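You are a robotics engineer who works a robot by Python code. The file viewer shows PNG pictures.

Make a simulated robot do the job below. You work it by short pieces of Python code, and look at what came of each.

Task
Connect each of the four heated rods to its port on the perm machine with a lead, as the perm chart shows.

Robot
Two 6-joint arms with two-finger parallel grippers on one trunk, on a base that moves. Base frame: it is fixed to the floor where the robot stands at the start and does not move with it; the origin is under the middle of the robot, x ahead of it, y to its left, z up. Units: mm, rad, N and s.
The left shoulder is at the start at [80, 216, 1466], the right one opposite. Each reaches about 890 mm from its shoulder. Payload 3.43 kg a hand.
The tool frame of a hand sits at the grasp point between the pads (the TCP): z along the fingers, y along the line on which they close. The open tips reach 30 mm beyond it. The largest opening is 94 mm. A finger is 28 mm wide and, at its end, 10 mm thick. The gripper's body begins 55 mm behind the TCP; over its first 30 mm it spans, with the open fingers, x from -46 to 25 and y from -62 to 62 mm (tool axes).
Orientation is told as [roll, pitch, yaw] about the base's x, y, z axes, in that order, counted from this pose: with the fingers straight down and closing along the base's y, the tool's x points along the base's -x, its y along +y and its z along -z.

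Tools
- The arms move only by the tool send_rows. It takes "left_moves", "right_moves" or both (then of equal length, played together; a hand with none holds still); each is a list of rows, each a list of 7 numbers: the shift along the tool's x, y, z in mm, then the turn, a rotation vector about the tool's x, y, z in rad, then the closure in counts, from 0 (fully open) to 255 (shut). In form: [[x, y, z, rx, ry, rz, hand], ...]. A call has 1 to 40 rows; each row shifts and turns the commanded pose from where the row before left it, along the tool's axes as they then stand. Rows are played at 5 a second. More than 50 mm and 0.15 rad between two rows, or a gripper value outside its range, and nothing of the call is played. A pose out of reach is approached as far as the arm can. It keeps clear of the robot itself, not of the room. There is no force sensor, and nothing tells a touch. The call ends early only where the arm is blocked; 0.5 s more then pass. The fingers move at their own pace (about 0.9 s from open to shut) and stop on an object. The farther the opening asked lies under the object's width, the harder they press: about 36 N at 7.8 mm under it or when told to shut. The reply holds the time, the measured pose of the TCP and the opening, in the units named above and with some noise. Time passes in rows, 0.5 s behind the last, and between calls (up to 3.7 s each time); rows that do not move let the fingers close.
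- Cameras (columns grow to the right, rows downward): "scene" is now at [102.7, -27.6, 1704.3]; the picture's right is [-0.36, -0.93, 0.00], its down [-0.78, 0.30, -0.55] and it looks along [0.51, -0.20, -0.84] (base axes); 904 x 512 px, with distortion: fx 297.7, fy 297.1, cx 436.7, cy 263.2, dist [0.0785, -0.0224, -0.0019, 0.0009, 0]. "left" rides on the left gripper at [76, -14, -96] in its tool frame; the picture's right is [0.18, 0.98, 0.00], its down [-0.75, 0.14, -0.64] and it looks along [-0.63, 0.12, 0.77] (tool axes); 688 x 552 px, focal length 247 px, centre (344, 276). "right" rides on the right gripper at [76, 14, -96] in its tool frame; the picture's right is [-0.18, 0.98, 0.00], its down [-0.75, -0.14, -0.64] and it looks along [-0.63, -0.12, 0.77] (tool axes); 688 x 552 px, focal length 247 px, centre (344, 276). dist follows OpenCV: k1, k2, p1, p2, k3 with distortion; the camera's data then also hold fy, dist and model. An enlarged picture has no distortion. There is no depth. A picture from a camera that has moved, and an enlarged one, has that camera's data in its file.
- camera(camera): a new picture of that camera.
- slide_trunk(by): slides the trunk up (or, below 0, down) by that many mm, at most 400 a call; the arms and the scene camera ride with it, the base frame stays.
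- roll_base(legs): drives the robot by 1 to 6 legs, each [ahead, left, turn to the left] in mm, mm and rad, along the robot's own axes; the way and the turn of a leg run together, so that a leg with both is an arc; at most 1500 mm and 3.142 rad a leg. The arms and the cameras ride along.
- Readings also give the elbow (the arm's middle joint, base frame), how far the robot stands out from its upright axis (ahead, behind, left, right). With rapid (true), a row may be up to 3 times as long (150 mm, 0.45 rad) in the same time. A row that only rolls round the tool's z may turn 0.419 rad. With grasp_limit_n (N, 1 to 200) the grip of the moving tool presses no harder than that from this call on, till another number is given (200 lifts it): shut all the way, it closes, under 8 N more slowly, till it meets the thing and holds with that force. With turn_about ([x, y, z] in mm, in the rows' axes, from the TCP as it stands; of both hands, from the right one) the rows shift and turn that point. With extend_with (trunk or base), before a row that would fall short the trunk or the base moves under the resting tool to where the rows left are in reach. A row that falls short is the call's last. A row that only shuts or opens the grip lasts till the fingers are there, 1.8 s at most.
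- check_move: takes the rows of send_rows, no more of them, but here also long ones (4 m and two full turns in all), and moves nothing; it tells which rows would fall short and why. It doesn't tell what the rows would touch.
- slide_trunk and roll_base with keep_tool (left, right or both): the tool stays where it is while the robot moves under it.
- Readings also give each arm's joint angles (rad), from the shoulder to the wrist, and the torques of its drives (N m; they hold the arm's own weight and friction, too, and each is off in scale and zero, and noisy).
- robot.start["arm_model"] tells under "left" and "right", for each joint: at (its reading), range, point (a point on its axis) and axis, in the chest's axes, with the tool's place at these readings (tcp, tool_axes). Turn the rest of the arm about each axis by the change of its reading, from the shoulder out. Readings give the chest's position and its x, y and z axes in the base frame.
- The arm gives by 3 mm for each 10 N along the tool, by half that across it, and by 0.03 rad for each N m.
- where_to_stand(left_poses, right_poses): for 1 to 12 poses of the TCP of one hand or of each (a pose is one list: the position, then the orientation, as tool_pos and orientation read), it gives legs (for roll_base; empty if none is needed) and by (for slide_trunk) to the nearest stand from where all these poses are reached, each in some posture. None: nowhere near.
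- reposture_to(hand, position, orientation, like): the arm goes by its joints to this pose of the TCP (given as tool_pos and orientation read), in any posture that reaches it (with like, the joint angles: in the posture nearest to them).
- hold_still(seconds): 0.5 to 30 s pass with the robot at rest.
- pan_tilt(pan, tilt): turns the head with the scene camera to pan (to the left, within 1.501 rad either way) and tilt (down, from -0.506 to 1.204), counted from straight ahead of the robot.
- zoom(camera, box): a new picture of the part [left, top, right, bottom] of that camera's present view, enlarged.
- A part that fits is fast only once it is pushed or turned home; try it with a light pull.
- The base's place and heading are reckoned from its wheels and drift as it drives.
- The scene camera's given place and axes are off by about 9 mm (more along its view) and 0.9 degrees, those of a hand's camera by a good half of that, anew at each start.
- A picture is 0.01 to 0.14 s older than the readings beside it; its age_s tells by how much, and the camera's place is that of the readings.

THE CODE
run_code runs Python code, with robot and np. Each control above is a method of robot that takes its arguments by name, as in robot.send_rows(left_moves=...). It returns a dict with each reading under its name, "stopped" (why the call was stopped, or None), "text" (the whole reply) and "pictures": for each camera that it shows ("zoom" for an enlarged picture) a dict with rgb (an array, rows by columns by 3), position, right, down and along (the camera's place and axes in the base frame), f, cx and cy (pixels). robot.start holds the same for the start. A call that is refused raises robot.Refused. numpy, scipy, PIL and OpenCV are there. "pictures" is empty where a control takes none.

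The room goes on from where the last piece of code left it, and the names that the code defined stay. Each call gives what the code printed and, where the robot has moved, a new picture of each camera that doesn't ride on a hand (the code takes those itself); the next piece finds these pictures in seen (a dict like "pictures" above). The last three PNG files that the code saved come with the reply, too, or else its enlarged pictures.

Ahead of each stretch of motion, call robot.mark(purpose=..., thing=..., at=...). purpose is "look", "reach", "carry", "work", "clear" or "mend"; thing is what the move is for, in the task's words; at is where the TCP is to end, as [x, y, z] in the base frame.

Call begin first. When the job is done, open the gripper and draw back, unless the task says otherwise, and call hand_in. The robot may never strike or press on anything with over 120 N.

Request:
begin()

```text
The code runs in /workdir/runs/start0.
time: 0.0
left_tool_pos: [618.5, 522.4, 1110.6]
left_orientation: [0.002, -0.001, 0.0]
left_grip_width: 94.1
left_joint angles: [0.517, 0.888, 0.0, 0.96, 0.0, -1.848, -0.517]
left_joint torques: [2.63, 23.11, -2.13, 8.07, -0.05, -0.18, 0.1]
left_elbow: [341.7, 366.3, 1265.9]
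right_tool_pos: [365.1, -643.0, 999.5]
right_orientation: [0.0, -0.001, 0.001]
right_grip_width: 93.9
right_joint angles: [0.983, 0.471, 0.0, 1.36, 0.0, -1.831, -0.983]
right_joint torques: [-0.64, 15.93, 0.08, 6.3, -0.04, -0.22, 0.07]
right_elbow: [190.1, -379.7, 1157.1]
trunk travel left (down, up): [-797.0, 43.0]
robot x, y, heading: [-0.2, -1.2, -0.0]
stands out: [671.0, 332.0, 584.0, 705.0]
chest position: [0.8, 0.4, 1465.7]
chest axes: [[1.0, 0.0, -0.0003], [0.0, 1.0, 0.0], [0.0003, 0.0, 1.0]]
head pan, tilt: [-0.363, 0.99]
at 0 s; pictures: scene
```

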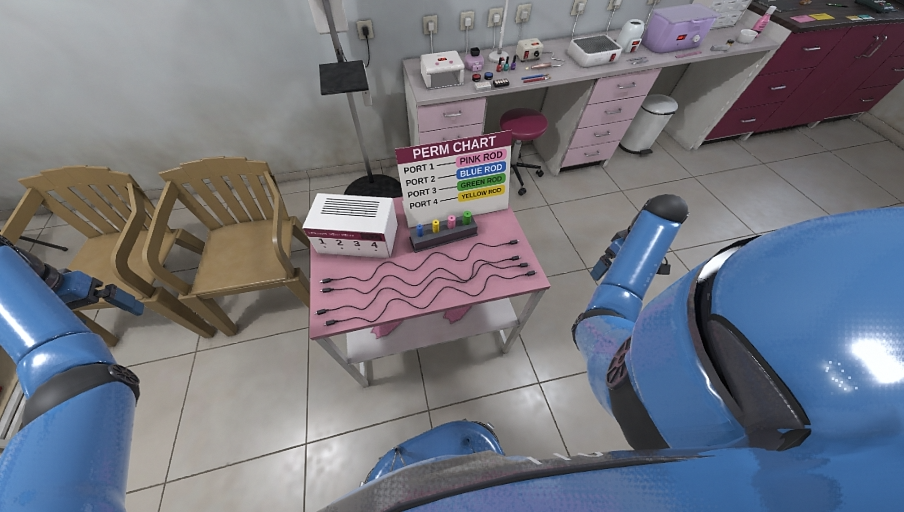

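```python
from PIL import Image
import cv2
print(robot.start.keys())
print(robot.start['arm_model'])
print({k:v for k,v in robot.start['pictures']['scene'].items() if k!='rgb'})
def save(p,name): Image.fromarray(p['rgb']).save(name)
Z={}
for n,b in dict(all=[290,120,570,350],mach=[295,185,415,275],rods=[395,195,495,265]).items():
    r=robot.zoom(camera='scene',box=b); Z[n]=r['pictures']['zoom']; save(Z[n],n+'.png'); print(Z[n]['rgb'].shape,{k:v for k,v in Z[n].items() if k!='rgb'})
print(r['text'])
```

```text
dict_keys(['stopped', 'text', 'time', 'left_tool_pos', 'left_orientation', 'left_grip_width', 'left_joint angles', 'left_joint torques', 'left_elbow', 'right_tool_pos', 'right_orientation', 'right_grip_width', 'right_joint angles', 'right_joint torques', 'right_elbow', 'trunk travel left (down, up)', 'robot x, y, heading', 'stands out', 'chest position', 'chest axes', 'head pan, tilt', 'pictures', 'arm_model'])
{'left': {'at': [0.51714, 0.88802, 0.0, 0.95993, 0.0, -1.84795, -0.51714], 'range': [[-1.8675, 1.8675], [-1.15192, 2.16421], [0.0, 0.0], [0.03491, 2.56563], [-2.86234, 2.86234], [-2.00713, 2.00713], [-3.00197, 3.00197]], 'point': [[79.6, 215.7, 102.1], [79.6, 215.7, 0.2], [153.0, 257.4, -68.4], [344.4, 366.2, -199.7], [438.2, 419.6, -207.4], [618.7, 522.2, -148.3], [618.7, 522.2, -218.3]], 'axis': [[-0.0003, 0.0, 1.0], [0.4944, -0.8692, 0.0001], [0.0, 0.0, 0.0], [0.4944, -0.8692, 0.0001], [-0.836, -0.4755, -0.2739], [0.4944, -0.8692, 0.0001], [-0.0002, 0.0, 1.0]], 'slides': [False, False, False, False, False, False, False], 'tcp': [618.7, 522.2, -353.3], 'tool_axes': [[-1.0, 0.0, -0.0002], [0.0, 1.0, 0.0], [0.0002, 0.0, -1.0]]}, 'right': {'at': [0.98297, 0.47106, 0.0, 1.35944, 0.0, -1.83068, -0.98297], 'range': [[-1.8675, 1.8675], [-1.15192, 2.16421], [0.0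, 0.0], [0.03491, 2.56563], [-2.86234, 2.86234], [-2.00713, 2.00713], [-3.00197, 3.00197]], 'point': [[79.6, -215.6, 102.1], [79.6, -215.6, 0.2], [107.0, -256.7, -96.6], [189.2, -379.9, -305.9], [249.0, -469.6, -315.6], [364.7, -643.2, -260.1], [364.7, -643.2, -330.1]], 'axis': [[0.0003, 0.0, -1.0], [-0.8321, -0.5546, -0.0002], [0.0, 0.0, 0.0], [-0.8321, -0.5546, -0.0002], [0.5359, -0.8042, 0.257], [-0.8321, -0.5546, -0.0002], [0.0002, 0.0, -1.0]], 'slides': [False, False, False, False, False, False, False], 'tcp': [364.7, -643.2, -465.1], 'tool_axes': [[-1.0, 0.0, -0.0002], [0.0, 1.0, 0.0], [0.0002, 0.0, -1.0]]}}
{'position': array([ 102.7,  -27.6, 1704.3]), 'right': array([-3.559e-01, -9.345e-01,  1.000e-04]), 'down': array([-0.7812,  0.2975, -0.5488]), 'along': array([ 0.5128, -0.1954, -0.836 ]), 'f': 297.7, 'cx': 436.7, 'cy': 263.2, 'fy': 297.1, 'dist': array([ 0.0785, -0.0224, -0.0019,  0.0009,  0.    ]), 'model': 'radial', 'age_s': 0.041}
(513, 904, 3) {'position': array([ 102.7,  -27.6, 1704.3]), 'right': array([-3.559e-01, -9.345e-01,  1.000e-04]), 'down': array([-0.7812,  0.2975, -0.5488]), 'along': array([ 0.5128, -0.1954, -0.836 ]), 'f': 671.5, 'cx': 466.8, 'cy': 317.5, 'age_s': 0.041}
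(513, 904, 3) {'position': array([ 102.7,  -27.6, 1704.3]), 'right': array([-3.559e-01, -9.345e-01,  1.000e-04]), 'down': array([-0.7812,  0.2975, -0.5488]), 'along': array([ 0.5128, -0.1954, -0.836 ]), 'f': 1703.0, 'cx': 912.9, 'cy': 445.1, 'age_s': 0.041}
(513, 904, 3) {'position': array([ 102.7,  -27.6, 1704.3]), 'right': array([-3.559e-01, -9.345e-01,  1.000e-04]), 'down': array([-0.7812,  0.2975, -0.5488]), 'along': array([ 0.5128, -0.1954, -0.836 ]), 'f': 2190.2, 'cx': 391.4, 'cy': 499.7, 'age_s': 0.041}
7.36 times; it has an f, cx and cy of its own
at 0 s; pictures: all.png, mach.png, rods.png
```

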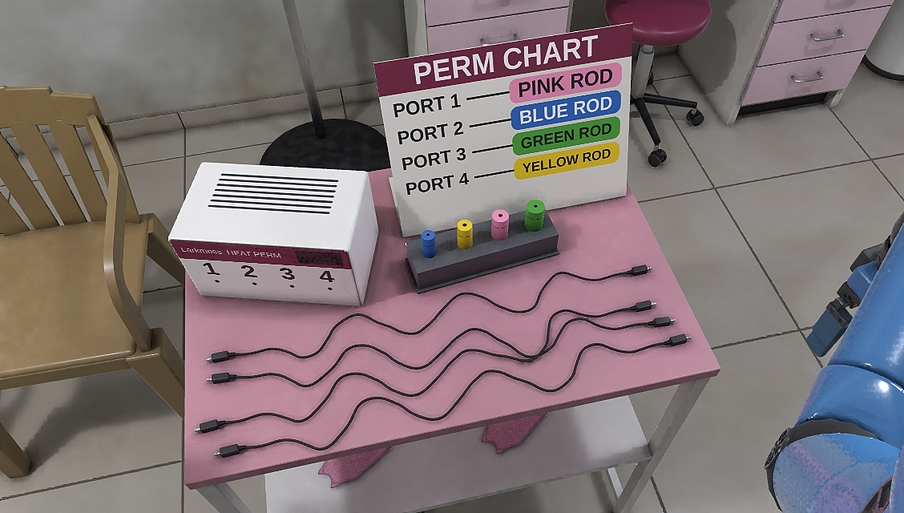

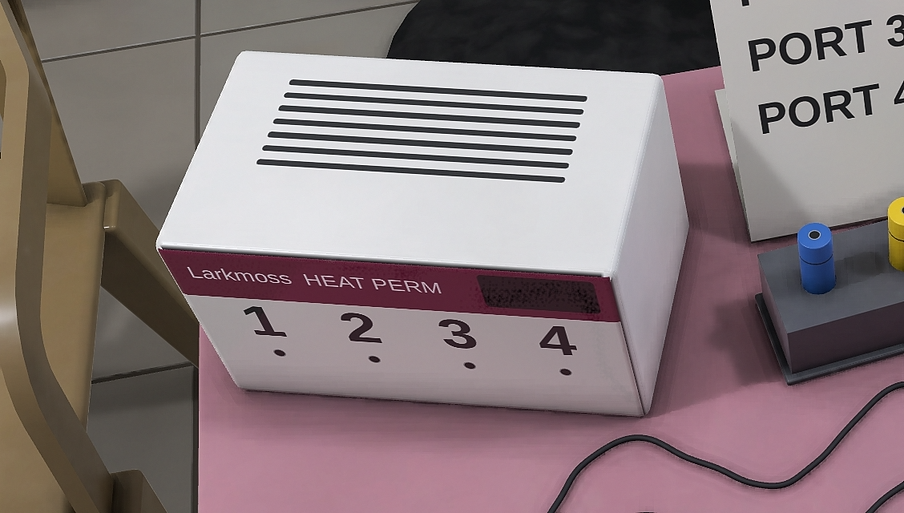

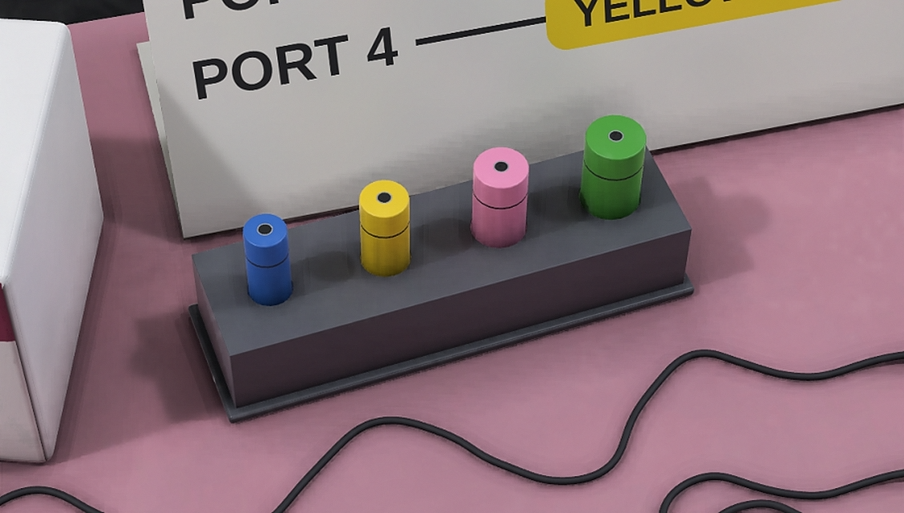

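```python
for n,b in dict(lp=[305,265,395,335],rp=[470,230,550,290],mid=[350,235,510,325]).items():
    r=robot.zoom(camera='scene',box=b); Z[n]=r['pictures']['zoom']; save(Z[n],n+'.png'); print(Z[n]['rgb'].shape,{k:v for k,v in Z[n].items() if k in('f','cx','cy')})
```

```text
(513, 904, 3) {'f': 2185.1, 'cx': 1081.4, 'cy': -13.2}
(513, 904, 3) {'f': 2545.4, 'cx': -168.8, 'cy': 283.4}
(513, 904, 3) {'f': 1692.0, 'cx': 489.6, 'cy': 161.0}
at 0 s; pictures: lp.png, rp.png, mid.png
```

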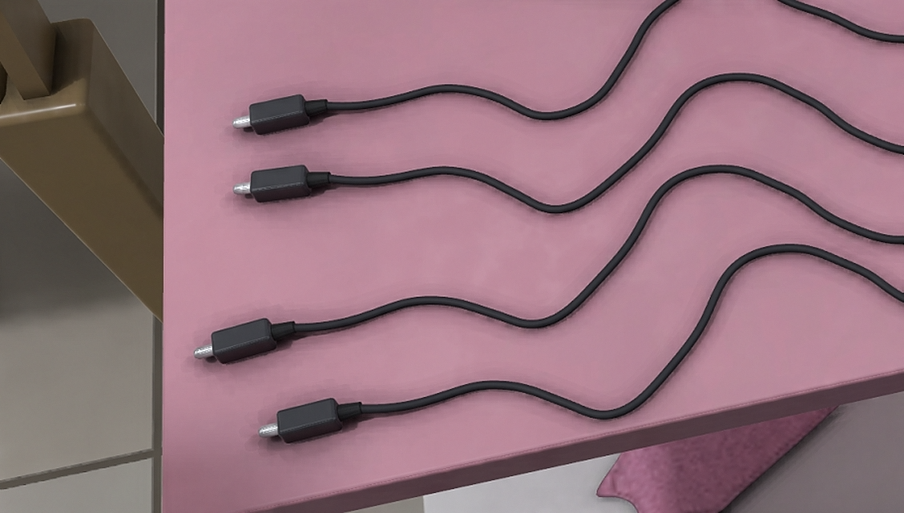

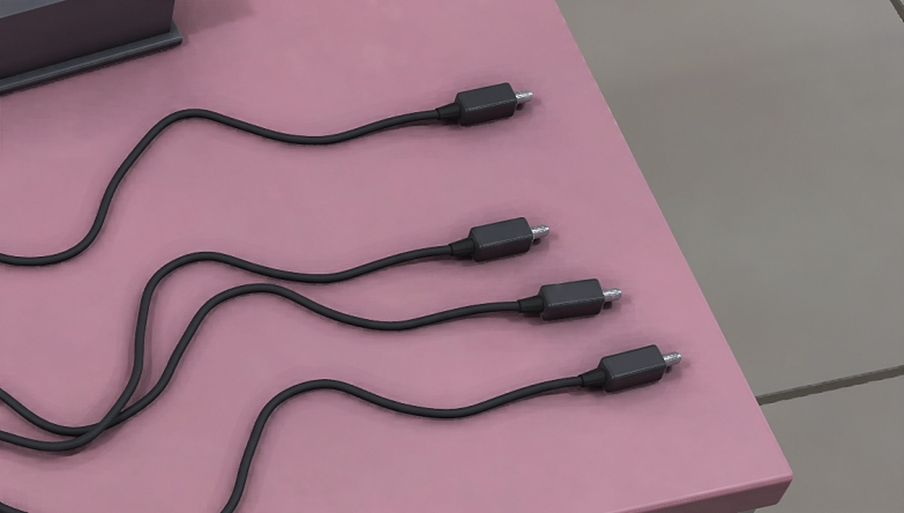

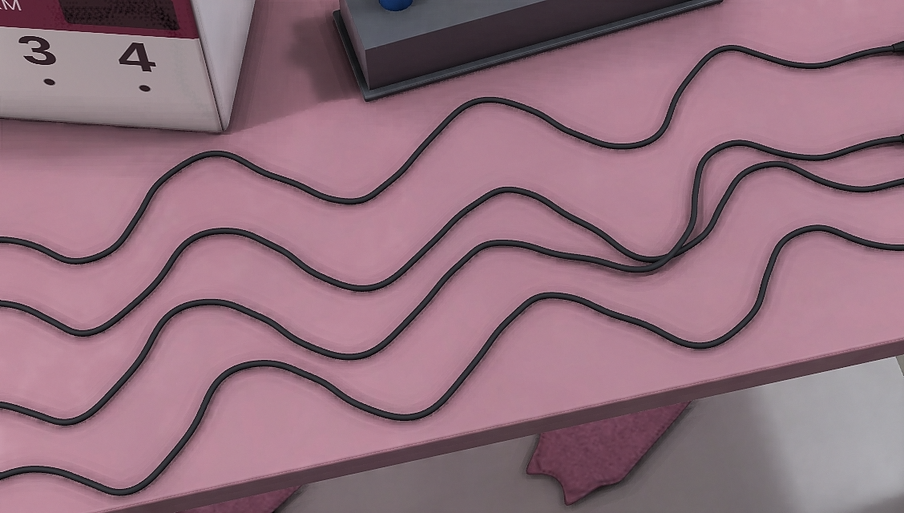

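```python
for n,b in dict(cross=[445,255,500,295],legs=[295,270,565,400]).items():
    r=robot.zoom(camera='scene',box=b); Z[n]=r['pictures']['zoom']; save(Z[n],n+'.png'); print(Z[n]['rgb'].shape,{k:v for k,v in Z[n].items() if k in('f','cx','cy')})
def ray(p,u,v):
    if p.get('dist') is not None:
        K=np.array([[p['f'],0,p['cx']],[0,p.get('fy',p['f']),p['cy']],[0,0,1]])
        x,y=cv2.undistortPoints(np.array([[[u,v]]],float),K,np.array(p['dist'],float))[0,0]
    else:
        x=(u-p['cx'])/p['f']; y=(v-p['cy'])/p['f']
    d=x*np.array(p['right'])+y*np.array(p['down'])+np.array(p['along'])
    return np.array(p['position'],float),d/np.linalg.norm(d)
def atz(p,u,v,z):
    o,d=ray(p,u,v); return o+d*(z-o[2])/d[2]
def proj(p,X):
    d=np.array(X,float)-p['position']; z=d@p['along']
    return np.array([p['cx']+p['f']*(d@p['right'])/z,p['cy']+p['f']*(d@p['down'])/z])
hl=robot.camera(camera='left')['pictures']['left']; hr=robot.camera(camera='right')['pictures']['right']
Image.fromarray(np.hstack([hl['rgb'],hr['rgb']])).save('hands.png')
print({k:v for k,v in hl.items() if k!='rgb'});print({k:v for k,v in hr.items() if k!='rgb'})
```

```text
(513, 904, 3) {'f': 3812.9, 'cx': -4.9, 'cy': 104.8}
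(513, 904, 3) {'f': 1011.5, 'cx': 474.2, 'cy': 14.8}
{'position': array([ 542.5,  508.3, 1207.1]), 'right': array([-1.833e-01,  9.831e-01,  5.000e-04]), 'down': array([0.7533, 0.14  , 0.6427]), 'along': array([ 0.6317,  0.1183, -0.7662]), 'f': 246.9, 'cx': 344.0, 'cy': 276.0, 'age_s': 0.029}
{'position': array([ 288.6, -629.2, 1098.1]), 'right': array([ 0.1844,  0.9828, -0.    ]), 'down': array([ 0.7535, -0.1414,  0.6421]), 'along': array([ 0.631 , -0.1185, -0.7667]), 'f': 246.9, 'cx': 344.0, 'cy': 276.0, 'age_s': 0.053}
at 0 s; pictures: cross.png, legs.png, hands.png
```

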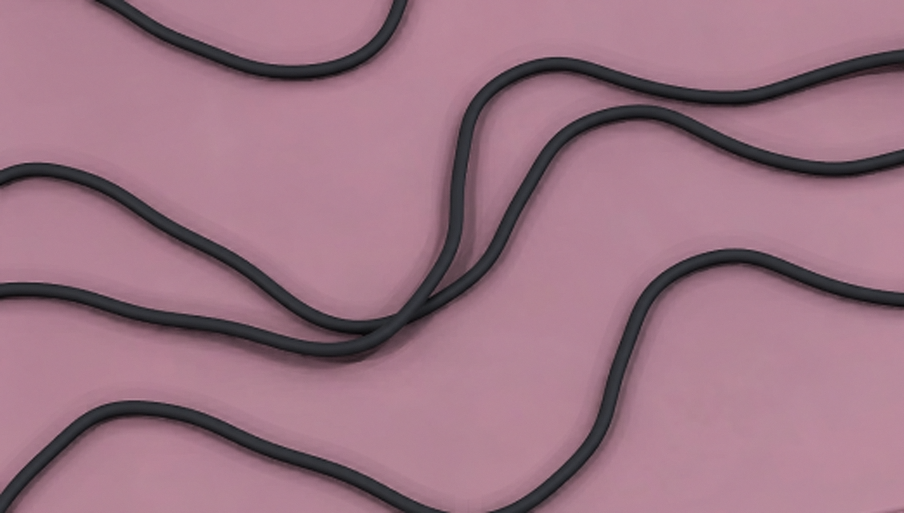

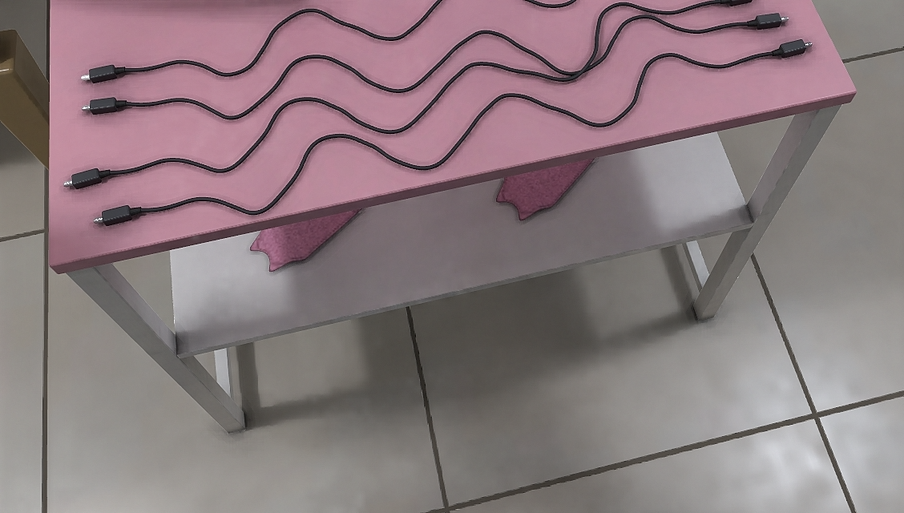

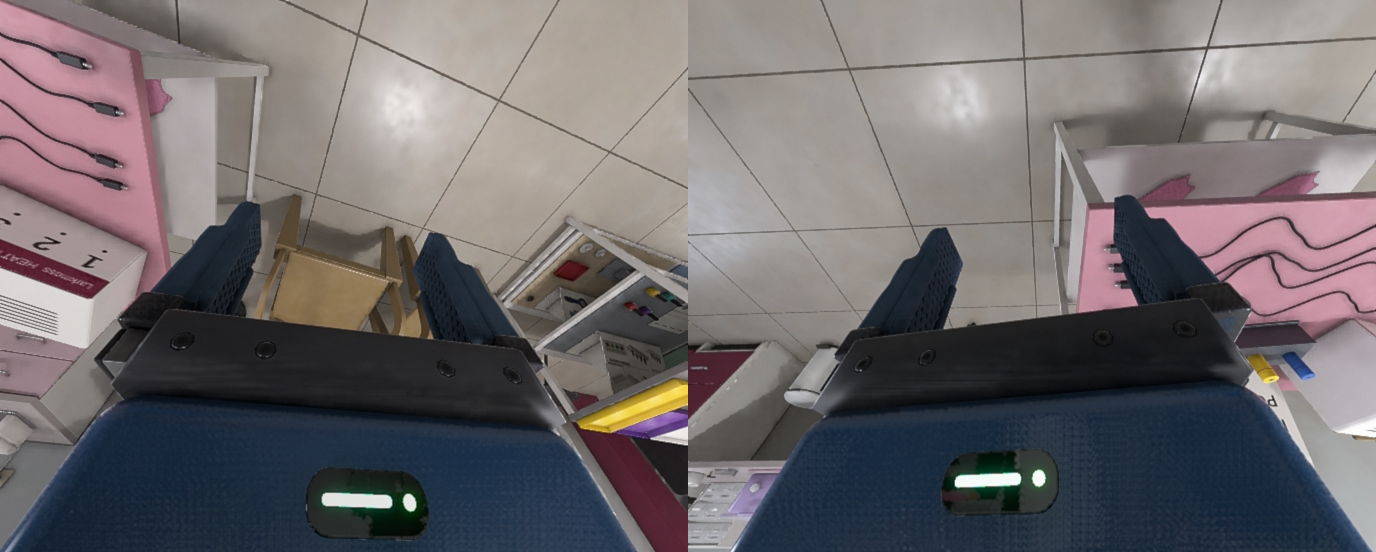

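```python
for n,(c,b) in dict(hl1=('left',[0,20,180,200]),hl2=('left',[0,170,170,350]),hr1=('right',[380,170,688,400])).items():
    r=robot.zoom(camera=c,box=b); Z[n]=r['pictures']['zoom']; save(Z[n],n+'.png'); print(Z[n]['rgb'].shape,{k:v for k,v in Z[n].items() if k in('f','cx','cy')})
```

```text
(552, 688, 3) {'f': 757.0, 'cx': 1054.9, 'cy': 785.1}
(552, 688, 3) {'f': 757.0, 'cx': 1054.9, 'cy': 325.1}
(552, 688, 3) {'f': 551.4, 'cx': -80.4, 'cy': 255.9}
at 0 s; pictures: hl1.png, hl2.png, hr1.png
```

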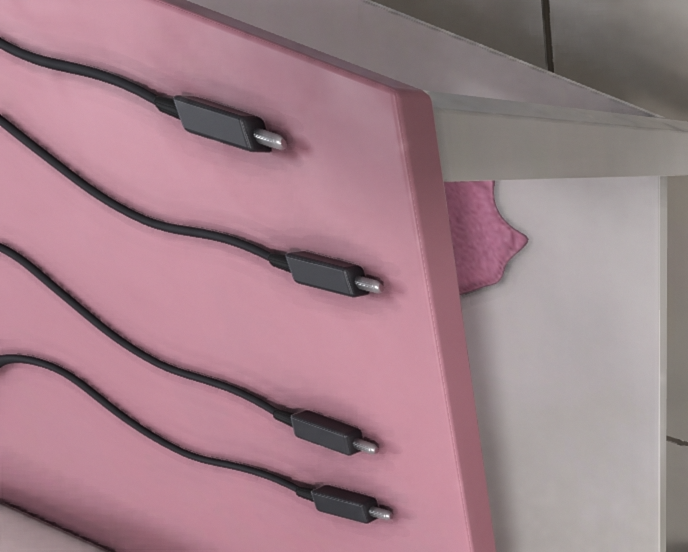

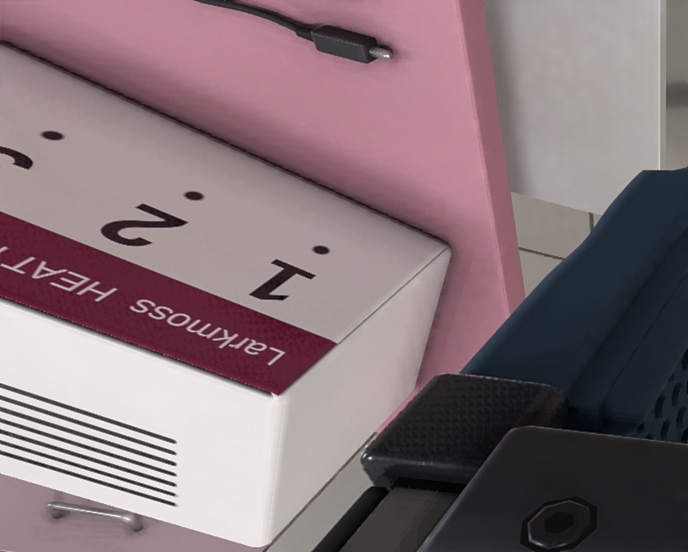

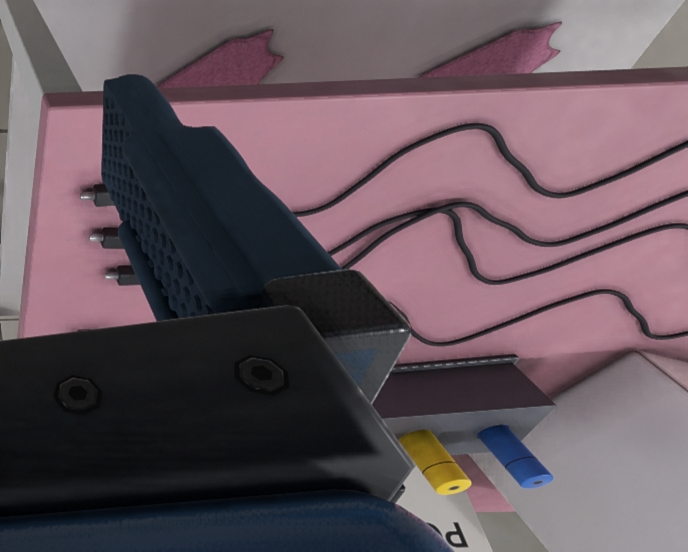

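```python
def tri(*obs):
    A=np.zeros((3,3));b=np.zeros(3);R=[]
    for p,u,v in obs:
        o,d=ray(p,u,v);M=np.eye(3)-np.outer(d,d);A+=M;b+=M@o;R.append((o,M))
    X=np.linalg.solve(A,b)
    return X,[round(float(np.linalg.norm(M@(X-o))),1) for o,M in R]
np.set_printoptions(precision=1,suppress=True)
pts={
'Ltip4(near)':[('lp',260,432),('hl1',283,143)],
'Ltip3':[('lp',194,354),('hl1',382,287)],
'Ltip2':[('lp',234,191),('hl1',377,449)],
'Ltip1':[('lp',234,124),('hl1',390,515)],
'cornerFL':[('legs',51,267),('hl1',398,89)],
'port1':[('mach',279,353),('hl2',321,250)],
'port2':[('mach',374.5,359),('hl2',193,196)],
'port3':[('mach',469.5,365.5),('hl2',53,135)],
'machTopFL':[('mach',160,246),('hl2',274,396)],
'machBotFL':[('mach',240,388),('hl2',449,247)],
'machTopBL':[('mach',242,52),('hl2',258,546)],
'blue':[('rods',264.5,229.5),('hr1',537,481)],
'yellow':[('rods',384.5,197.5),('hr1',454,487)],
'Rtip4':[('rp',681,356),('hr1',81,197)],
'Rtip3':[('rp',622,293),('hr1',90,239)],
'Rtip2':[('rp',549,230),('hr1',106,276)],
'cornerFR':[('rp',792,474),('hr1',48,107)],
'machBotFR':[('mach',646,415),('hr1',637,351)],
}
for k,o in pts.items(): print(k,*tri(*[(Z[n],u,v) for n,u,v in o]))
print(atz(Z['legs'],236,430,0),atz(Z['legs'],705,319,0))
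```

```text
Ltip4(near) [592.5 182.6 772.9] [10.3, 10.3]
Ltip3 [641.5 205.3 773.6] [10.3, 10.3]
Ltip2 [720.7 175.8 774.7] [10.8, 10.8]
Ltip1 [757.3 170.2 776. ] [10.7, 10.7]
cornerFL [565.6 230.8 761.4] [10.2, 10.2]
port1 [868.  122.8 823.2] [10.6, 10.6]
port2 [841.9  65.8 822.1] [10.4, 10.4]
port3 [815.5   9.4 820.5] [9.9, 9.9]
machTopFL [886.3 160.3 923. ] [9.2, 9.2]
machBotFL [890.4 160.2 775.2] [11.8, 11.8]
machTopBL [1032.8   90.1  924.8] [9.6, 9.6]
blue [ 787.8 -222.3  874.4] [4.1, 4.1]
yellow [ 784.6 -284.6  875.5] [3.7, 3.7]
Rtip4 [ 502.9 -561.9  795.9] [3.7, 3.7]
Rtip3 [ 539.5 -555.5  795.8] [3.8, 3.8]
Rtip2 [ 579.2 -543.3  794.3] [3.1, 3.1]
cornerFR [ 441.2 -579.6  786. ] [3.3, 3.3]
machBotFR [757.5 -90.1 784.7] [5.8, 5.8]
[545.8 208.1   0. ] [ 437.5 -571.     0. ]
at 0 s; pictures: none, as the robot has not moved
```

```python
def zoom(c,b,n=None):
    r=robot.zoom(camera=c,box=[float(x) for x in b]); p=r['pictures']['zoom']
    if n: Z[n]=p
    return p
a=zoom('left',[195,190,305,280],'lf1');b=zoom('left',[390,215,500,305],'lf2')
c=zoom('right',[200,215,310,305],'rf1');d=zoom('right',[390,185,500,275],'rf2')
Image.fromarray(np.vstack([np.hstack([a['rgb'],b['rgb']]),np.hstack([c['rgb'],d['rgb']])])).save('f.png')
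a=zoom('left',[45,40,105,88],'hlp4');b=zoom('left',[80,88,140,136],'hlp3')
Image.fromarray(np.hstack([a['rgb'],b['rgb']])).save('p.png')
a=zoom('scene',[0,230,170,330]);b=zoom('scene',[560,185,720,300])
Image.fromarray(np.vstack([a['rgb'],b['rgb']])).save('g.png')
r=robot.camera(camera='right');print(r['text'],r.keys())
```

```text
taken dict_keys(['stopped', 'text', 'taken', 'pictures'])
at 0 s; pictures: f.png, p.png, g.png
```

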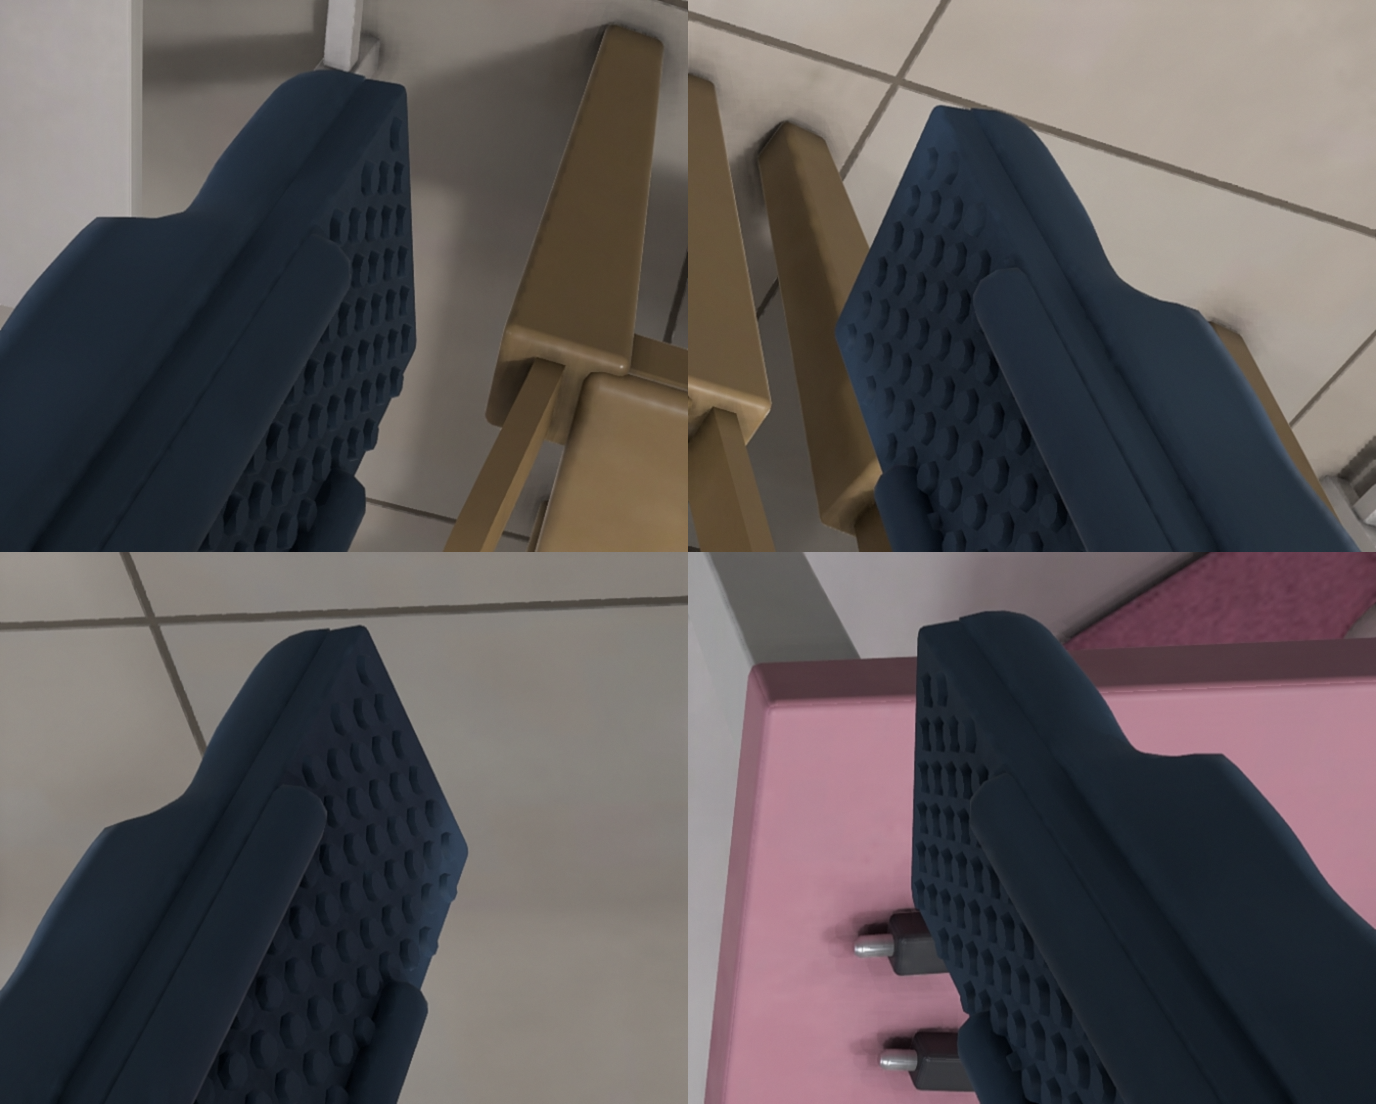

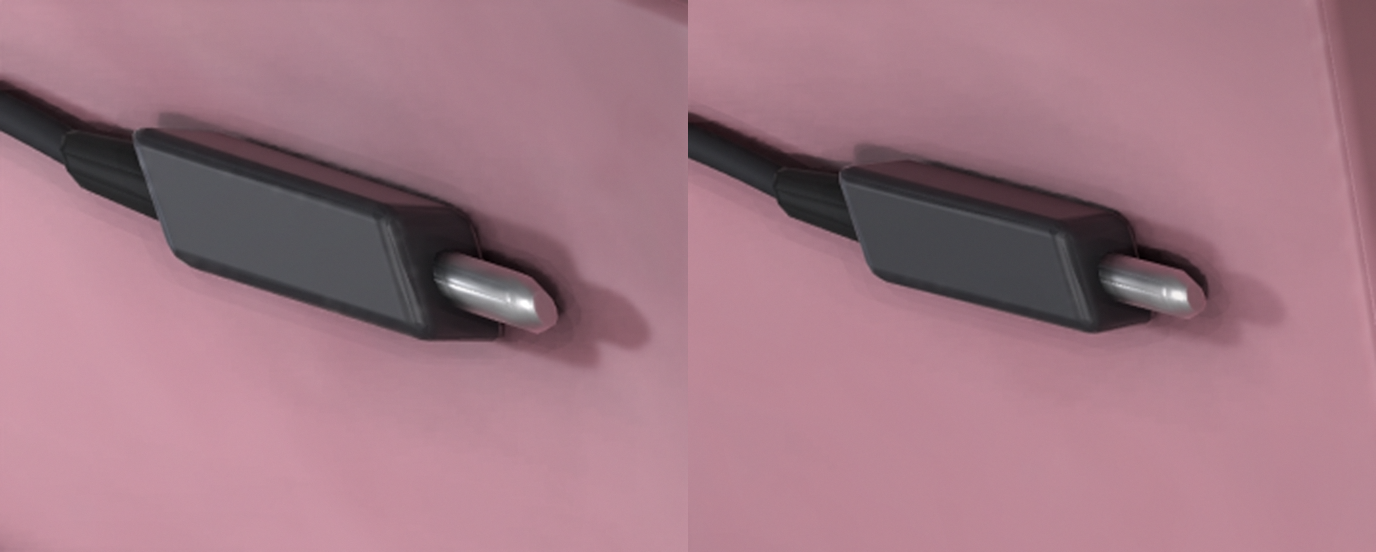

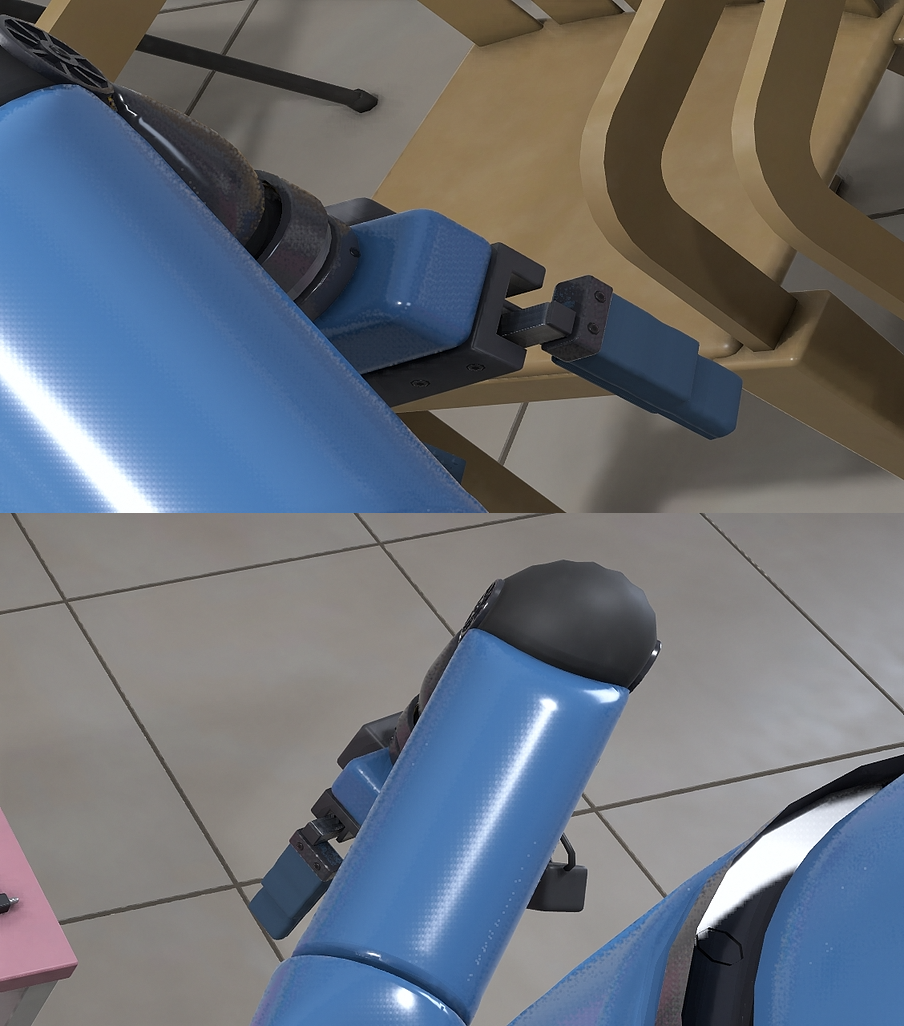

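```python
from scipy.spatial.transform import Rotation as Rot
from scipy.optimize import least_squares
np.set_printoptions(precision=4,suppress=True)
for n in ['hl1','hl2','lf1','lf2','hlp4','hr1','rf1','rf2']: print(n,Z[n]['position'],Z[n]['right'],Z[n]['down'],Z[n]['along'],Z[n]['f'],Z[n]['cx'],Z[n]['cy'])
for i in range(3):
    p=robot.camera(camera='right')['pictures']['right']; print(p['position'],p['along'])
R0=np.diag([-1.,1,-1])
def ori2R(o): return Rot.from_euler('xyz',o).as_matrix()@R0
def R2ori(R): return Rot.from_matrix(R@R0.T).as_euler('xyz')
AM=robot.start['arm_model']
def fk(h,q,chest,full=False):
    m=AM[h];R=np.eye(3);t=np.zeros(3);P=[]
    for i in range(7):
        a=np.array(m['axis'][i]);p=np.array(m['point'][i])
        P.append(R@p+t+chest)
        if i==2: continue
        Ri=Rot.from_rotvec(a/np.linalg.norm(a)*(q[i]-m['at'][i])).as_matrix()
        t=t+R@(p-Ri@p);R=R@Ri
    out=(R@np.array(m['tcp'])+t+chest, R@np.array(m['tool_axes']).T)
    return out+(P,) if full else out
IDX=[0,1,3,4,5,6]
def ik(h,pos,R,chest,q0):
    def f(x):
        q=np.zeros(7);q[IDX]=x;p,Rr=fk(h,q,chest)
        return np.r_[p-pos,300*Rot.from_matrix(Rr@R.T).as_rotvec()]
    s=least_squares(f,np.array(q0)[IDX],method='lm');q=np.zeros(7);q[IDX]=s.x
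    rg=np.array(AM[h]['range']);mar=np.minimum(q-rg[:,0],rg[:,1]-q)[IDX].min()
    return q,np.linalg.norm(s.fun),mar
print(fk('left',robot.start['left_joint angles'],np.array(robot.start['chest position'])))
np.set_printoptions(precision=2,suppress=True)
zt=778
for n,uv in dict(green=(615.5,135.5),pink=(501,166.5),yellow=(384.5,197.5),blue=(264.5,229.5)).items(): print(n,atz(Z['rods'],*uv,875))
print('chart bottom',atz(Z['all'],402,237,zt),atz(Z['all'],627,194,zt))
print('holder',[atz(Z['rods'],*uv,zt) for uv in [(231,420),(693,292),(190,310)]])
print('table',[atz(Z['all'],*uv,zt) for uv in [(184,485),(720,368),(385,170)]])
for n,uv in dict(L1=((234,124),(303,106)),L2=((234,191),(305,178)),L3=((194,354),(272,333)),L4=((260,432),(338,413))).items(): print(n,[atz(Z['lp'],*a,zt+6) for a in uv])
for n,uv in dict(R1=((532,95),(457,109)),R2=((549,230),(471,244)),R3=((622,293),(541,303)),R4=((681,356),(603,375))).items(): print(n,[atz(Z['rp'],*a,zt+6) for a in uv])
```

```text
hl1 [ 542.5  508.3 1207.1] [-0.1833  0.9831  0.0005] [0.7533 0.14   0.6427] [ 0.6317  0.1183 -0.7662] 757.0 1054.9 785.1
hl2 [ 542.5  508.3 1207.1] [-0.1833  0.9831  0.0005] [0.7533 0.14   0.6427] [ 0.6317  0.1183 -0.7662] 757.0 1054.9 325.1
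lf1 [ 542.5  508.3 1207.1] [-0.1833  0.9831  0.0005] [0.7533 0.14   0.6427] [ 0.6317  0.1183 -0.7662] 1514.0 920.5 527.5
lf2 [ 542.5  508.3 1207.1] [-0.1833  0.9831  0.0005] [0.7533 0.14   0.6427] [ 0.6317  0.1183 -0.7662] 1514.0 -275.5 374.1
hlp4 [ 542.5  508.3 1207.1] [-0.1833  0.9831  0.0005] [0.7533 0.14   0.6427] [ 0.6317  0.1183 -0.7662] 2830.6 3428.5 2706.9
hr1 [ 288.6 -629.2 1098.1] [ 0.1844  0.9828 -0.    ] [ 0.7535 -0.1414  0.6421] [ 0.631  -0.1185 -0.7667] 551.4 -80.4 255.9
rf1 [ 288.6 -629.2 1098.1] [ 0.1844  0.9828 -0.    ] [ 0.7535 -0.1414  0.6421] [ 0.631  -0.1185 -0.7667] 1514.0 889.9 374.1
rf2 [ 288.6 -629.2 1098.1] [ 0.1844  0.9828 -0.    ] [ 0.7535 -0.1414  0.6421] [ 0.631  -0.1185 -0.7667] 1514.0 -275.5 558.1
[ 288.6 -629.2 1098.1] [ 0.631  -0.1185 -0.7667]
[ 288.6 -629.2 1098.1] [ 0.631  -0.1185 -0.7667]
[ 288.6 -629.2 1098.1] [ 0.631  -0.1185 -0.7667]
(array([ 619.5372,  522.5213, 1112.4097]), array([[-1.    , -0.    ,  0.0002],
       [-0.    ,  1.    ,  0.    ],
       [-0.0002,  0.    , -1.    ]]))
green [ 777.83 -406.75  875.  ]
pink [ 779.18 -344.36  875.  ]
yellow [ 780.85 -282.3   875.  ]
blue [ 782.5  -219.69  875.  ]
chart bottom [ 873.35 -197.03  778.  ] [ 822.99 -623.75  778.  ]
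holder [array([ 746.64, -184.01,  778.  ]), array([ 738.25, -443.87,  778.  ]), array([ 823.07, -186.47,  778.  ])]
table [array([548.1 , 231.71, 778.  ]), array([ 440.44, -582.38,  778.  ]), array([1044.91, -217.8 ,  778.  ])]
L1 [array([738.9 , 168.71, 784.  ]), array([737.12, 135.77, 784.  ])]
L2 [array([701.99, 174.45, 784.  ]), array([697.01, 141.74, 784.  ])]
L3 [array([624.24, 204.5 , 784.  ]), array([622.04, 169.71, 784.  ])]
L4 [array([575.95, 182.61, 784.  ]), array([572.58, 148.6 , 784.  ])]
R1 [array([ 649.58, -576.88,  784.  ]), array([ 654.65, -541.18,  784.  ])]
R2 [array([ 581.38, -546.84,  784.  ]), array([ 586.98, -511.28,  784.  ])]
R3 [array([ 541.18, -559.78,  784.  ]), array([ 549.09, -524.55,  784.  ])]
R4 [array([ 504.38, -566.74,  784.  ]), array([ 507.91, -530.97,  784.  ])]
at 0 s; pictures: none, as the robot has not moved
```

```python
T=np.radians(25)
def hv(deg): a=np.radians(deg); return np.array([np.cos(a),np.sin(a),0.])
UP=np.array([0,0,1.])
def toolR(f,u,t=T):
    z=np.sin(t)*f-np.cos(t)*u; x=-np.cos(t)*f-np.sin(t)*u
    return np.column_stack([x,np.cross(z,x),z])
def grasp_pose(face,f,u,t=T,back=3,low=4):
    # face: centre of the plug body's front face; low: finger's low corner below the plug axis
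    R=toolR(f,u,t)
    corner=face-back*f+(28*np.sin(t)-low)*u
    return corner-R@np.array([-14,0,30.]),R
Lp=[(747,160,782),(710,165,782),(633,195,782),(584,173,782)]
Rp=[(651,-567,784),(583,-537,784),(543,-550,784),(505,-557,784)]
ports=[(868,123,823),(842,66,823),(815,9,823),(789,-47,823)]
rods=[(783,-220,875),(781,-282,875),(779,-344,875),(778,-407,875)]
np.set_printoptions(precision=2,suppress=True,linewidth=160)
for cx,cz in [(0,1366),(0,1266),(0,1166),(80,1266)]:
    ch=np.array([cx,0,cz]);print('chest',ch)
    q=robot.start['left_joint angles']
    for nm,(P,f,u) in [('L1',(Lp[0],hv(85),UP)),('L4',(Lp[3],hv(85),UP)),('p1',(ports[0],hv(-26),UP)),('p4',(ports[3],hv(-26),UP))]:
        pos,R=grasp_pose(np.array(P,float),f,u);q,e,m=ik('left',pos,R,ch,q);print(nm,q,round(e,1),round(m,2),fk('left',q,ch,True)[2][3])
    q=robot.start['right_joint angles']
    for nm,(P,f,u) in [('R1',(Rp[0],hv(-98),UP)),('R4',(Rp[3],hv(-98),UP)),('mid',(rods[0],(hv(-98)-UP)/2**.5,(hv(-98)+UP)/2**.5)),('b-100',(rods[0],-UP,hv(-100))),('b-120',(rods[0],-UP,hv(-120))),('b-135',(rods[0],-UP,hv(-135))),('g-135',(rods[3],-UP,hv(-135))),('g-120',(rods[3],-UP,hv(-120)))]:
        pos,R=grasp_pose(np.array(P,float),f,u);q,e,m=ik('right',pos,R,ch,q);print(nm,q,round(e,1),round(m,2),fk('right',q,ch,True)[2][3])
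```

```text
chest [   0    0 1366]
L1 [-0.25  0.96  0.    0.22 -0.44 -1.15  1.88] 75.8 0.18 [ 387.73  138.43 1187.84]
L4 [-0.31  0.5   0.    0.97 -0.42 -1.57  1.81] 0.0 0.44 [ 276.54  153.05 1066.17]
p1 [-0.07  1.    0.    0.22  0.21 -0.74 -0.5 ] 70.6 0.18 [ 404.67  193.98 1203.14]
p4 [-0.34  0.99  0.    0.22  0.07 -0.73 -0.16] 34.4 0.18 [ 384.14  108.71 1197.27]
R1 [ 0.39  0.93  0.    0.22 -0.48 -1.02  1.53] 42.2 0.18 [ 369.43 -334.9  1180.52]
R4 [ 0.48  1.25  0.   -0.67 -0.82 -0.58  1.93] 0.0 -0.71 [ 395.39 -378.42 1285.71]
mid [ 0.1   1.11  0.    0.22  0.36 -1.24  1.52] 50.5 0.18 [ 418.35 -250.68 1236.86]
b-100 [ 0.31  0.97  0.    0.22  1.1  -1.36  1.17] 92.1 0.18 [ 385.09 -311.97 1192.7 ]
b-120 [ 0.3   0.93  0.    0.22  1.23 -1.14  1.26] 39.1 0.18 [ 377.41 -307.86 1177.76]
b-135 [ 0.28  0.89  0.    0.22  1.35 -0.94  1.29] 1.4 0.18 [ 372.63 -298.53 1166.29]
g-135 [ 0.55  0.94  0.    0.22  1.23 -1.11  1.28] 53.7 0.18 [ 347.63 -379.45 1181.75]
g-120 [ 0.56  0.97  0.    0.22  1.13 -1.27  1.21] 93.3 0.18 [ 351.47 -384.86 1192.57]
chest [   0    0 1266]
L1 [-0.25  1.09  0.    0.22 -0.43 -1.33  1.83] 39.0 0.18 [ 406.97  131.88 1130.05]
L4 [-0.31  1.5   0.   -0.88 -0.6  -0.82  2.25] 0.0 -0.91 [ 426.62  105.27 1276.75]
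p1 [-0.06  1.14  0.    0.22  0.2  -0.91 -0.47] 35.1 0.18 [ 423.47  193.67 1147.87]
p4 [-0.34  1.21  0.    0.05  0.07 -0.82 -0.15] 0.0 0.01 [ 411.74   99.33 1171.99]
R1 [ 0.38  1.07  0.    0.22 -0.45 -1.21  1.47] 3.1 0.18 [ 390.64 -341.52 1124.39]
R4 [ 0.48  0.42  0.    1.42 -0.41 -1.68  1.16] 0.0 0.33 [ 240.19 -298.36  949.86]
mid [ 0.11  1.24  0.    0.22  0.35 -1.41  1.57] 26.0 0.18 [ 432.67 -253.03 1184.64]
b-100 [ 0.31  1.09  0.    0.22  1.1  -1.48  1.28] 56.8 0.18 [ 402.08 -319.26 1132.12]
b-120 [ 0.31  1.07  0.    0.18  1.2  -1.25  1.36] 0.0 0.15 [ 399.22 -317.77 1124.36]
b-135 [ 0.28  1.37  0.   -0.54  1.55 -0.91  0.96] 0.0 -0.57 [ 428.39 -314.5  1230.51]
g-135 [ 0.56  1.06  0.    0.22  1.19 -1.22  1.39] 15.2 0.18 [ 363.59 -392.86 1122.54]
g-120 [ 0.56  1.09  0.    0.22  1.13 -1.39  1.32] 57.8 0.18 [ 365.91 -396.49 1131.98]
chest [   0    0 1166]
L1 [-0.25  1.22  0.    0.22 -0.43 -1.5   1.78] 13.1 0.18 [ 421.76  127.25 1077.7 ]
L4 [-0.31  1.75  0.   -1.08 -0.57 -0.86  2.21] 0.0 -1.11 [ 412.86  109.64 1268.27]
p1 [-0.06  1.28  0.    0.22  0.18 -1.08 -0.44] 12.4 0.18 [ 436.81  193.39 1098.1 ]
p4 [-0.34  1.    0.    0.81  0.05 -1.37 -0.12] 0.0 0.64 [ 385.97  108.38 1000.81]
R1 [ 0.38  0.94  0.    0.8  -0.42 -1.62  1.28] 0.0 0.38 [ 371.01 -333.44  982.07]
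R4 [ 0.48  0.5   0.    1.62 -0.44 -1.93  1.04] 0.0 0.08 [ 262.66 -309.95  865.71]
mid [ 0.11  1.39  0.    0.22  0.35 -1.57  1.61] 13.2 0.18 [ 440.57 -254.22 1135.8 ]
b-100 [ 0.31  1.22  0.    0.22  1.11 -1.58  1.39] 31.4 0.18 [ 415.66 -324.53 1077.27]
b-120 [ 0.31  1.49  0.   -0.42  1.26 -1.19  1.18] 0.0 -0.45 [ 426.52 -326.5  1174.01]
b-135 [ 0.28  1.64  0.   -0.79  1.54 -0.91  0.98] 0.0 -0.82 [ 425.09 -313.56 1227.46]
g-135 [ 0.56  1.4   0.   -0.2   1.22 -1.22  1.31] 0.0 -0.24 [ 387.3  -408.95 1140.71]
g-120 [ 0.57  1.22  0.    0.22  1.13 -1.49  1.43] 32.3 0.18 [ 377.58 -405.31 1077.17]
chest [  80    0 1266]
L1 [-0.29  0.8   0.    0.76 -0.43 -1.64  1.76] 0.0 0.37 [ 433.03  135.06 1039.35]
L4 [-0.36  0.27  0.    1.64 -0.46 -1.99  1.67] 0.0 0.01 [282.43 169.09 926.39]
p1 [-0.07  0.8   0.    0.87  0.17 -1.27 -0.4 ] 0.0 0.74 [ 445.75  195.68 1041.59]
p4 [-0.38  0.65  0.    1.15  0.03 -1.37 -0.07] 0.0 0.64 [ 391.18  122.25 1000.93]
R1 [ 0.44  0.62  0.    1.09 -0.42 -1.57  1.24] 0.0 0.44 [ 377.5  -317.6   992.66]
R4 [ 0.56  0.22  0.    1.71 -0.4  -1.73  1.04] 0.0 0.28 [ 258.57 -277.88  921.19]
mid [ 0.12  0.87  0.    0.96  0.36 -1.81  1.68] 0.0 0.2 [ 459.11 -251.91 1062.02]
b-100 [ 0.35  1.    0.    0.33  1.1  -1.63  1.28] 0.0 0.29 [ 464.68 -328.05 1101.92]
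b-120 [ 0.35  0.58  0.    1.12  1.11 -1.48  1.77] 0.0 0.53 [ 375.68 -295.37  983.97]
b-135 [ 0.32  0.41  0.    1.4   1.01 -1.27  2.01] 0.0 0.73 [ 330.05 -272.12  949.24]
g-135 [ 0.63  0.69  0.    0.93  1.12 -1.46  1.68] 0.0 0.55 [ 369.14 -369.82 1011.22]
g-120 [ 0.64  1.06  0.    0.22  1.12 -1.53  1.26] 7.2 0.18 [ 428.35 -414.02 1120.9 ]
at 0 s; pictures: none, as the robot has not moved
```

```python
S0=robot.start['pictures']['scene']
for z in (150,300,450,700): print(z,[atz(S0,*uv,z) for uv in [(465,421),(500,440),(400,443),(365,485)]])
save(zoom('scene',[330,390,540,510]),'base.png')
def ikb(h,pos,R,chest,q0):
    rg=np.array(AM[h]['range'])[IDX]
    def f(x):
        q=np.zeros(7);q[IDX]=x;p,Rr=fk(h,q,chest)
        return np.r_[p-pos,300*Rot.from_matrix(Rr@R.T).as_rotvec()]
    x0=np.clip(np.array(q0)[IDX],rg[:,0]+1e-3,rg[:,1]-1e-3);x0[2]=max(x0[2],.6)
    s=least_squares(f,x0,bounds=(rg[:,0],rg[:,1]));q=np.zeros(7);q[IDX]=s.x
    return q,np.linalg.norm(s.fun),np.minimum(s.x-rg[:,0],rg[:,1]-s.x).min()
def evalstand(bx,by,th,cz,verbose=False):
    Rb=Rot.from_euler('z',th).as_matrix();out=[]
    for h,L in [('left',[('L1',(Lp[0],hv(85),UP)),('L4',(Lp[3],hv(85),UP)),('p1',(ports[0],hv(-26),UP)),('p4',(ports[3],hv(-26),UP))]),
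      ('right',[('R1',(Rp[0],hv(-98),UP)),('R4',(Rp[3],hv(-98),UP)),('mid',(np.add(rods[0],[-60,-80,50]),(hv(-115)-UP)/2**.5,(hv(-115)+UP)/2**.5)),('b',(rods[0],-UP,hv(-130))),('g',(rods[3],-UP,hv(-130)))])]:
        q=robot.start[h+'_joint angles']
        for nm,(P,f,u) in L:
            pos,R=grasp_pose(np.array(P,float),f,u)
            q,e,m=ikb(h,Rb.T@(pos-[bx,by,0]),Rb.T@R,np.array([0,0,cz]),q);out.append(m-e/50)
            if verbose: print(nm,q,round(e,1),round(m,2),Rb@fk(h,q,np.array([0,0,cz]),True)[2][3]+[bx,by,0])
    return min(out)
res=[]
for bx in (60,90,120):
  for by in (0,-80,-160):
    for th in (0,-.15):
      for cz in (1280,1330,1380):
        res.append((round(evalstand(bx,by,th,cz),2),bx,by,th,cz))
res.sort(reverse=True);print(res[:25])
```

```text
150 [array([ 202.22, -203.58,  150.  ]), array([  82.38, -318.29,  150.  ]), array([227.5 ,  97.78, 150.  ]), array([142.2 , 271.99, 150.  ])]
300 [array([ 192.61, -186.6 ,  300.  ]), array([  84.34, -290.23,  300.  ]), array([215.46,  85.68, 300.  ]), array([138.39, 243.07, 300.  ])]
450 [array([ 183.01, -169.62,  450.  ]), array([  86.3 , -262.18,  450.  ]), array([203.41,  73.58, 450.  ]), array([134.58, 214.16, 450.  ])]
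700 [array([ 167.  , -141.31,  700.  ]), array([  89.57, -215.43,  700.  ]), array([183.34,  53.41, 700.  ]), array([128.22, 165.98, 700.  ])]
[(np.float64(0.33), 90, -160, -0.15, 1380), (np.float64(0.28), 60, -160, -0.15, 1330), (np.float64(0.27), 120, -160, -0.15, 1380), (np.float64(0.23), 120, -80, -0.15, 1380), (np.float64(0.2), 120, -160, 0, 1380), (np.float64(0.2), 90, -160, -0.15, 1330), (np.float64(0.17), 90, -80, -0.15, 1330), (np.float64(0.16), 120, -80, 0, 1380), (np.float64(0.14), 120, -160, -0.15, 1330), (np.float64(0.14), 60, -80, -0.15, 1330), (np.float64(0.14), 60, -160, -0.15, 1280), (np.float64(0.13), 90, -160, 0, 1330), (np.float64(0.12), 120, 0, 0, 1380), (np.float64(0.11), 60, -80, -0.15, 1280), (np.float64(0.1), 120, -80, -0.15, 1330), (np.float64(0.09), 120, 0, -0.15, 1330), (np.float64(0.09), 90, -80, 0, 1330), (np.float64(0.09), 90, -160, -0.15, 1280), (np.float64(0.08), 120, -160, 0, 1330), (np.float64(0.08), 90, 0, 0, 1330), (np.float64(0.08), 60, -160, 0, 1280), (np.float64(0.07), 90, -80, 0, 1380), (np.float64(0.07), 90, -80, -0.15, 1380), (np.float64(0.06), 60, -80, 0, 1330), (np.float64(0.05), 90, -80, -0.15, 1280)]
at 0 s; pictures: base.png
```

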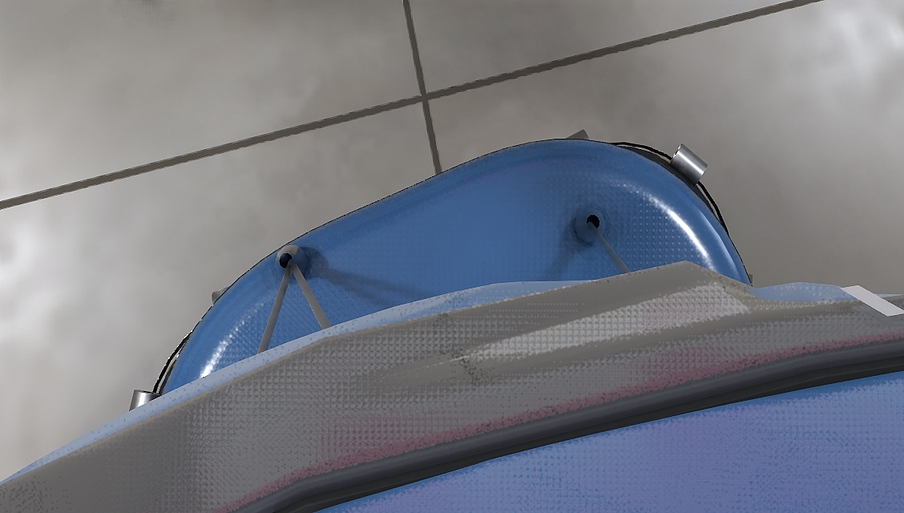

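```python
res=[]
for bx in (70,90,110):
  for by in (-130,-170,-210):
    for th in (-.15,-.25):
      for cz in (1350,1380,1410):
        res.append((float(round(evalstand(bx,by,th,cz),2)),bx,by,th,cz))
res.sort(reverse=True);print(res[:12])
evalstand(90,-170,-.15,1375,True)
```

```text
[(0.43, 110, -210, -0.25, 1410), (0.4, 110, -170, -0.25, 1410), (0.4, 90, -170, -0.25, 1380), (0.37, 110, -170, -0.15, 1410), (0.36, 90, -210, -0.25, 1380), (0.35, 110, -130, -0.15, 1410), (0.35, 110, -170, -0.25, 1380), (0.34, 110, -210, -0.25, 1380), (0.34, 90, -170, -0.15, 1380), (0.33, 70, -170, -0.25, 1350), (0.32, 110, -130, -0.25, 1380), (0.32, 110, -210, -0.15, 1380)]
L1 [ 0.18  0.59  0.    0.79 -0.45 -1.35  1.55] 0.0 0.66 [ 432.47   37.42 1093.97]
L4 [ 0.22  0.05  0.    1.58 -0.43 -1.56  1.4 ] 0.0 0.45 [ 255.63   35.28 1015.03]
p1 [ 0.4   0.77  0.    0.59  0.32 -1.04 -0.82] 0.0 0.56 [ 470.97   99.38 1140.27]
p4 [ 0.09  0.37  0.    1.27  0.17 -1.24 -0.42] 0.0 0.76 [ 366.75   21.78 1050.94]
R1 [-0.04  0.57  0.    0.82 -0.44 -1.43  1.67] 0.0 0.58 [ 362.53 -419.83 1090.59]
R4 [-0.03  0.09  0.    1.54 -0.44 -1.63  1.56] 0.0 0.38 [ 204.28 -403.58 1017.38]
mid [-0.21  0.63  0.    1.23  0.31 -1.68  2.13] 0.0 0.32 [ 378.65 -381.6  1103.38]
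b [-0.17  0.48  0.    0.96  1.11 -0.86  1.77] 0.0 0.92 [ 335.38 -391.01 1070.02]
g [ 0.19  0.58  0.    0.77  1.18 -1.16  1.52] 0.0 0.74 [ 354.39 -471.5  1093.45]
at 0 s; pictures: none, as the robot has not moved
```

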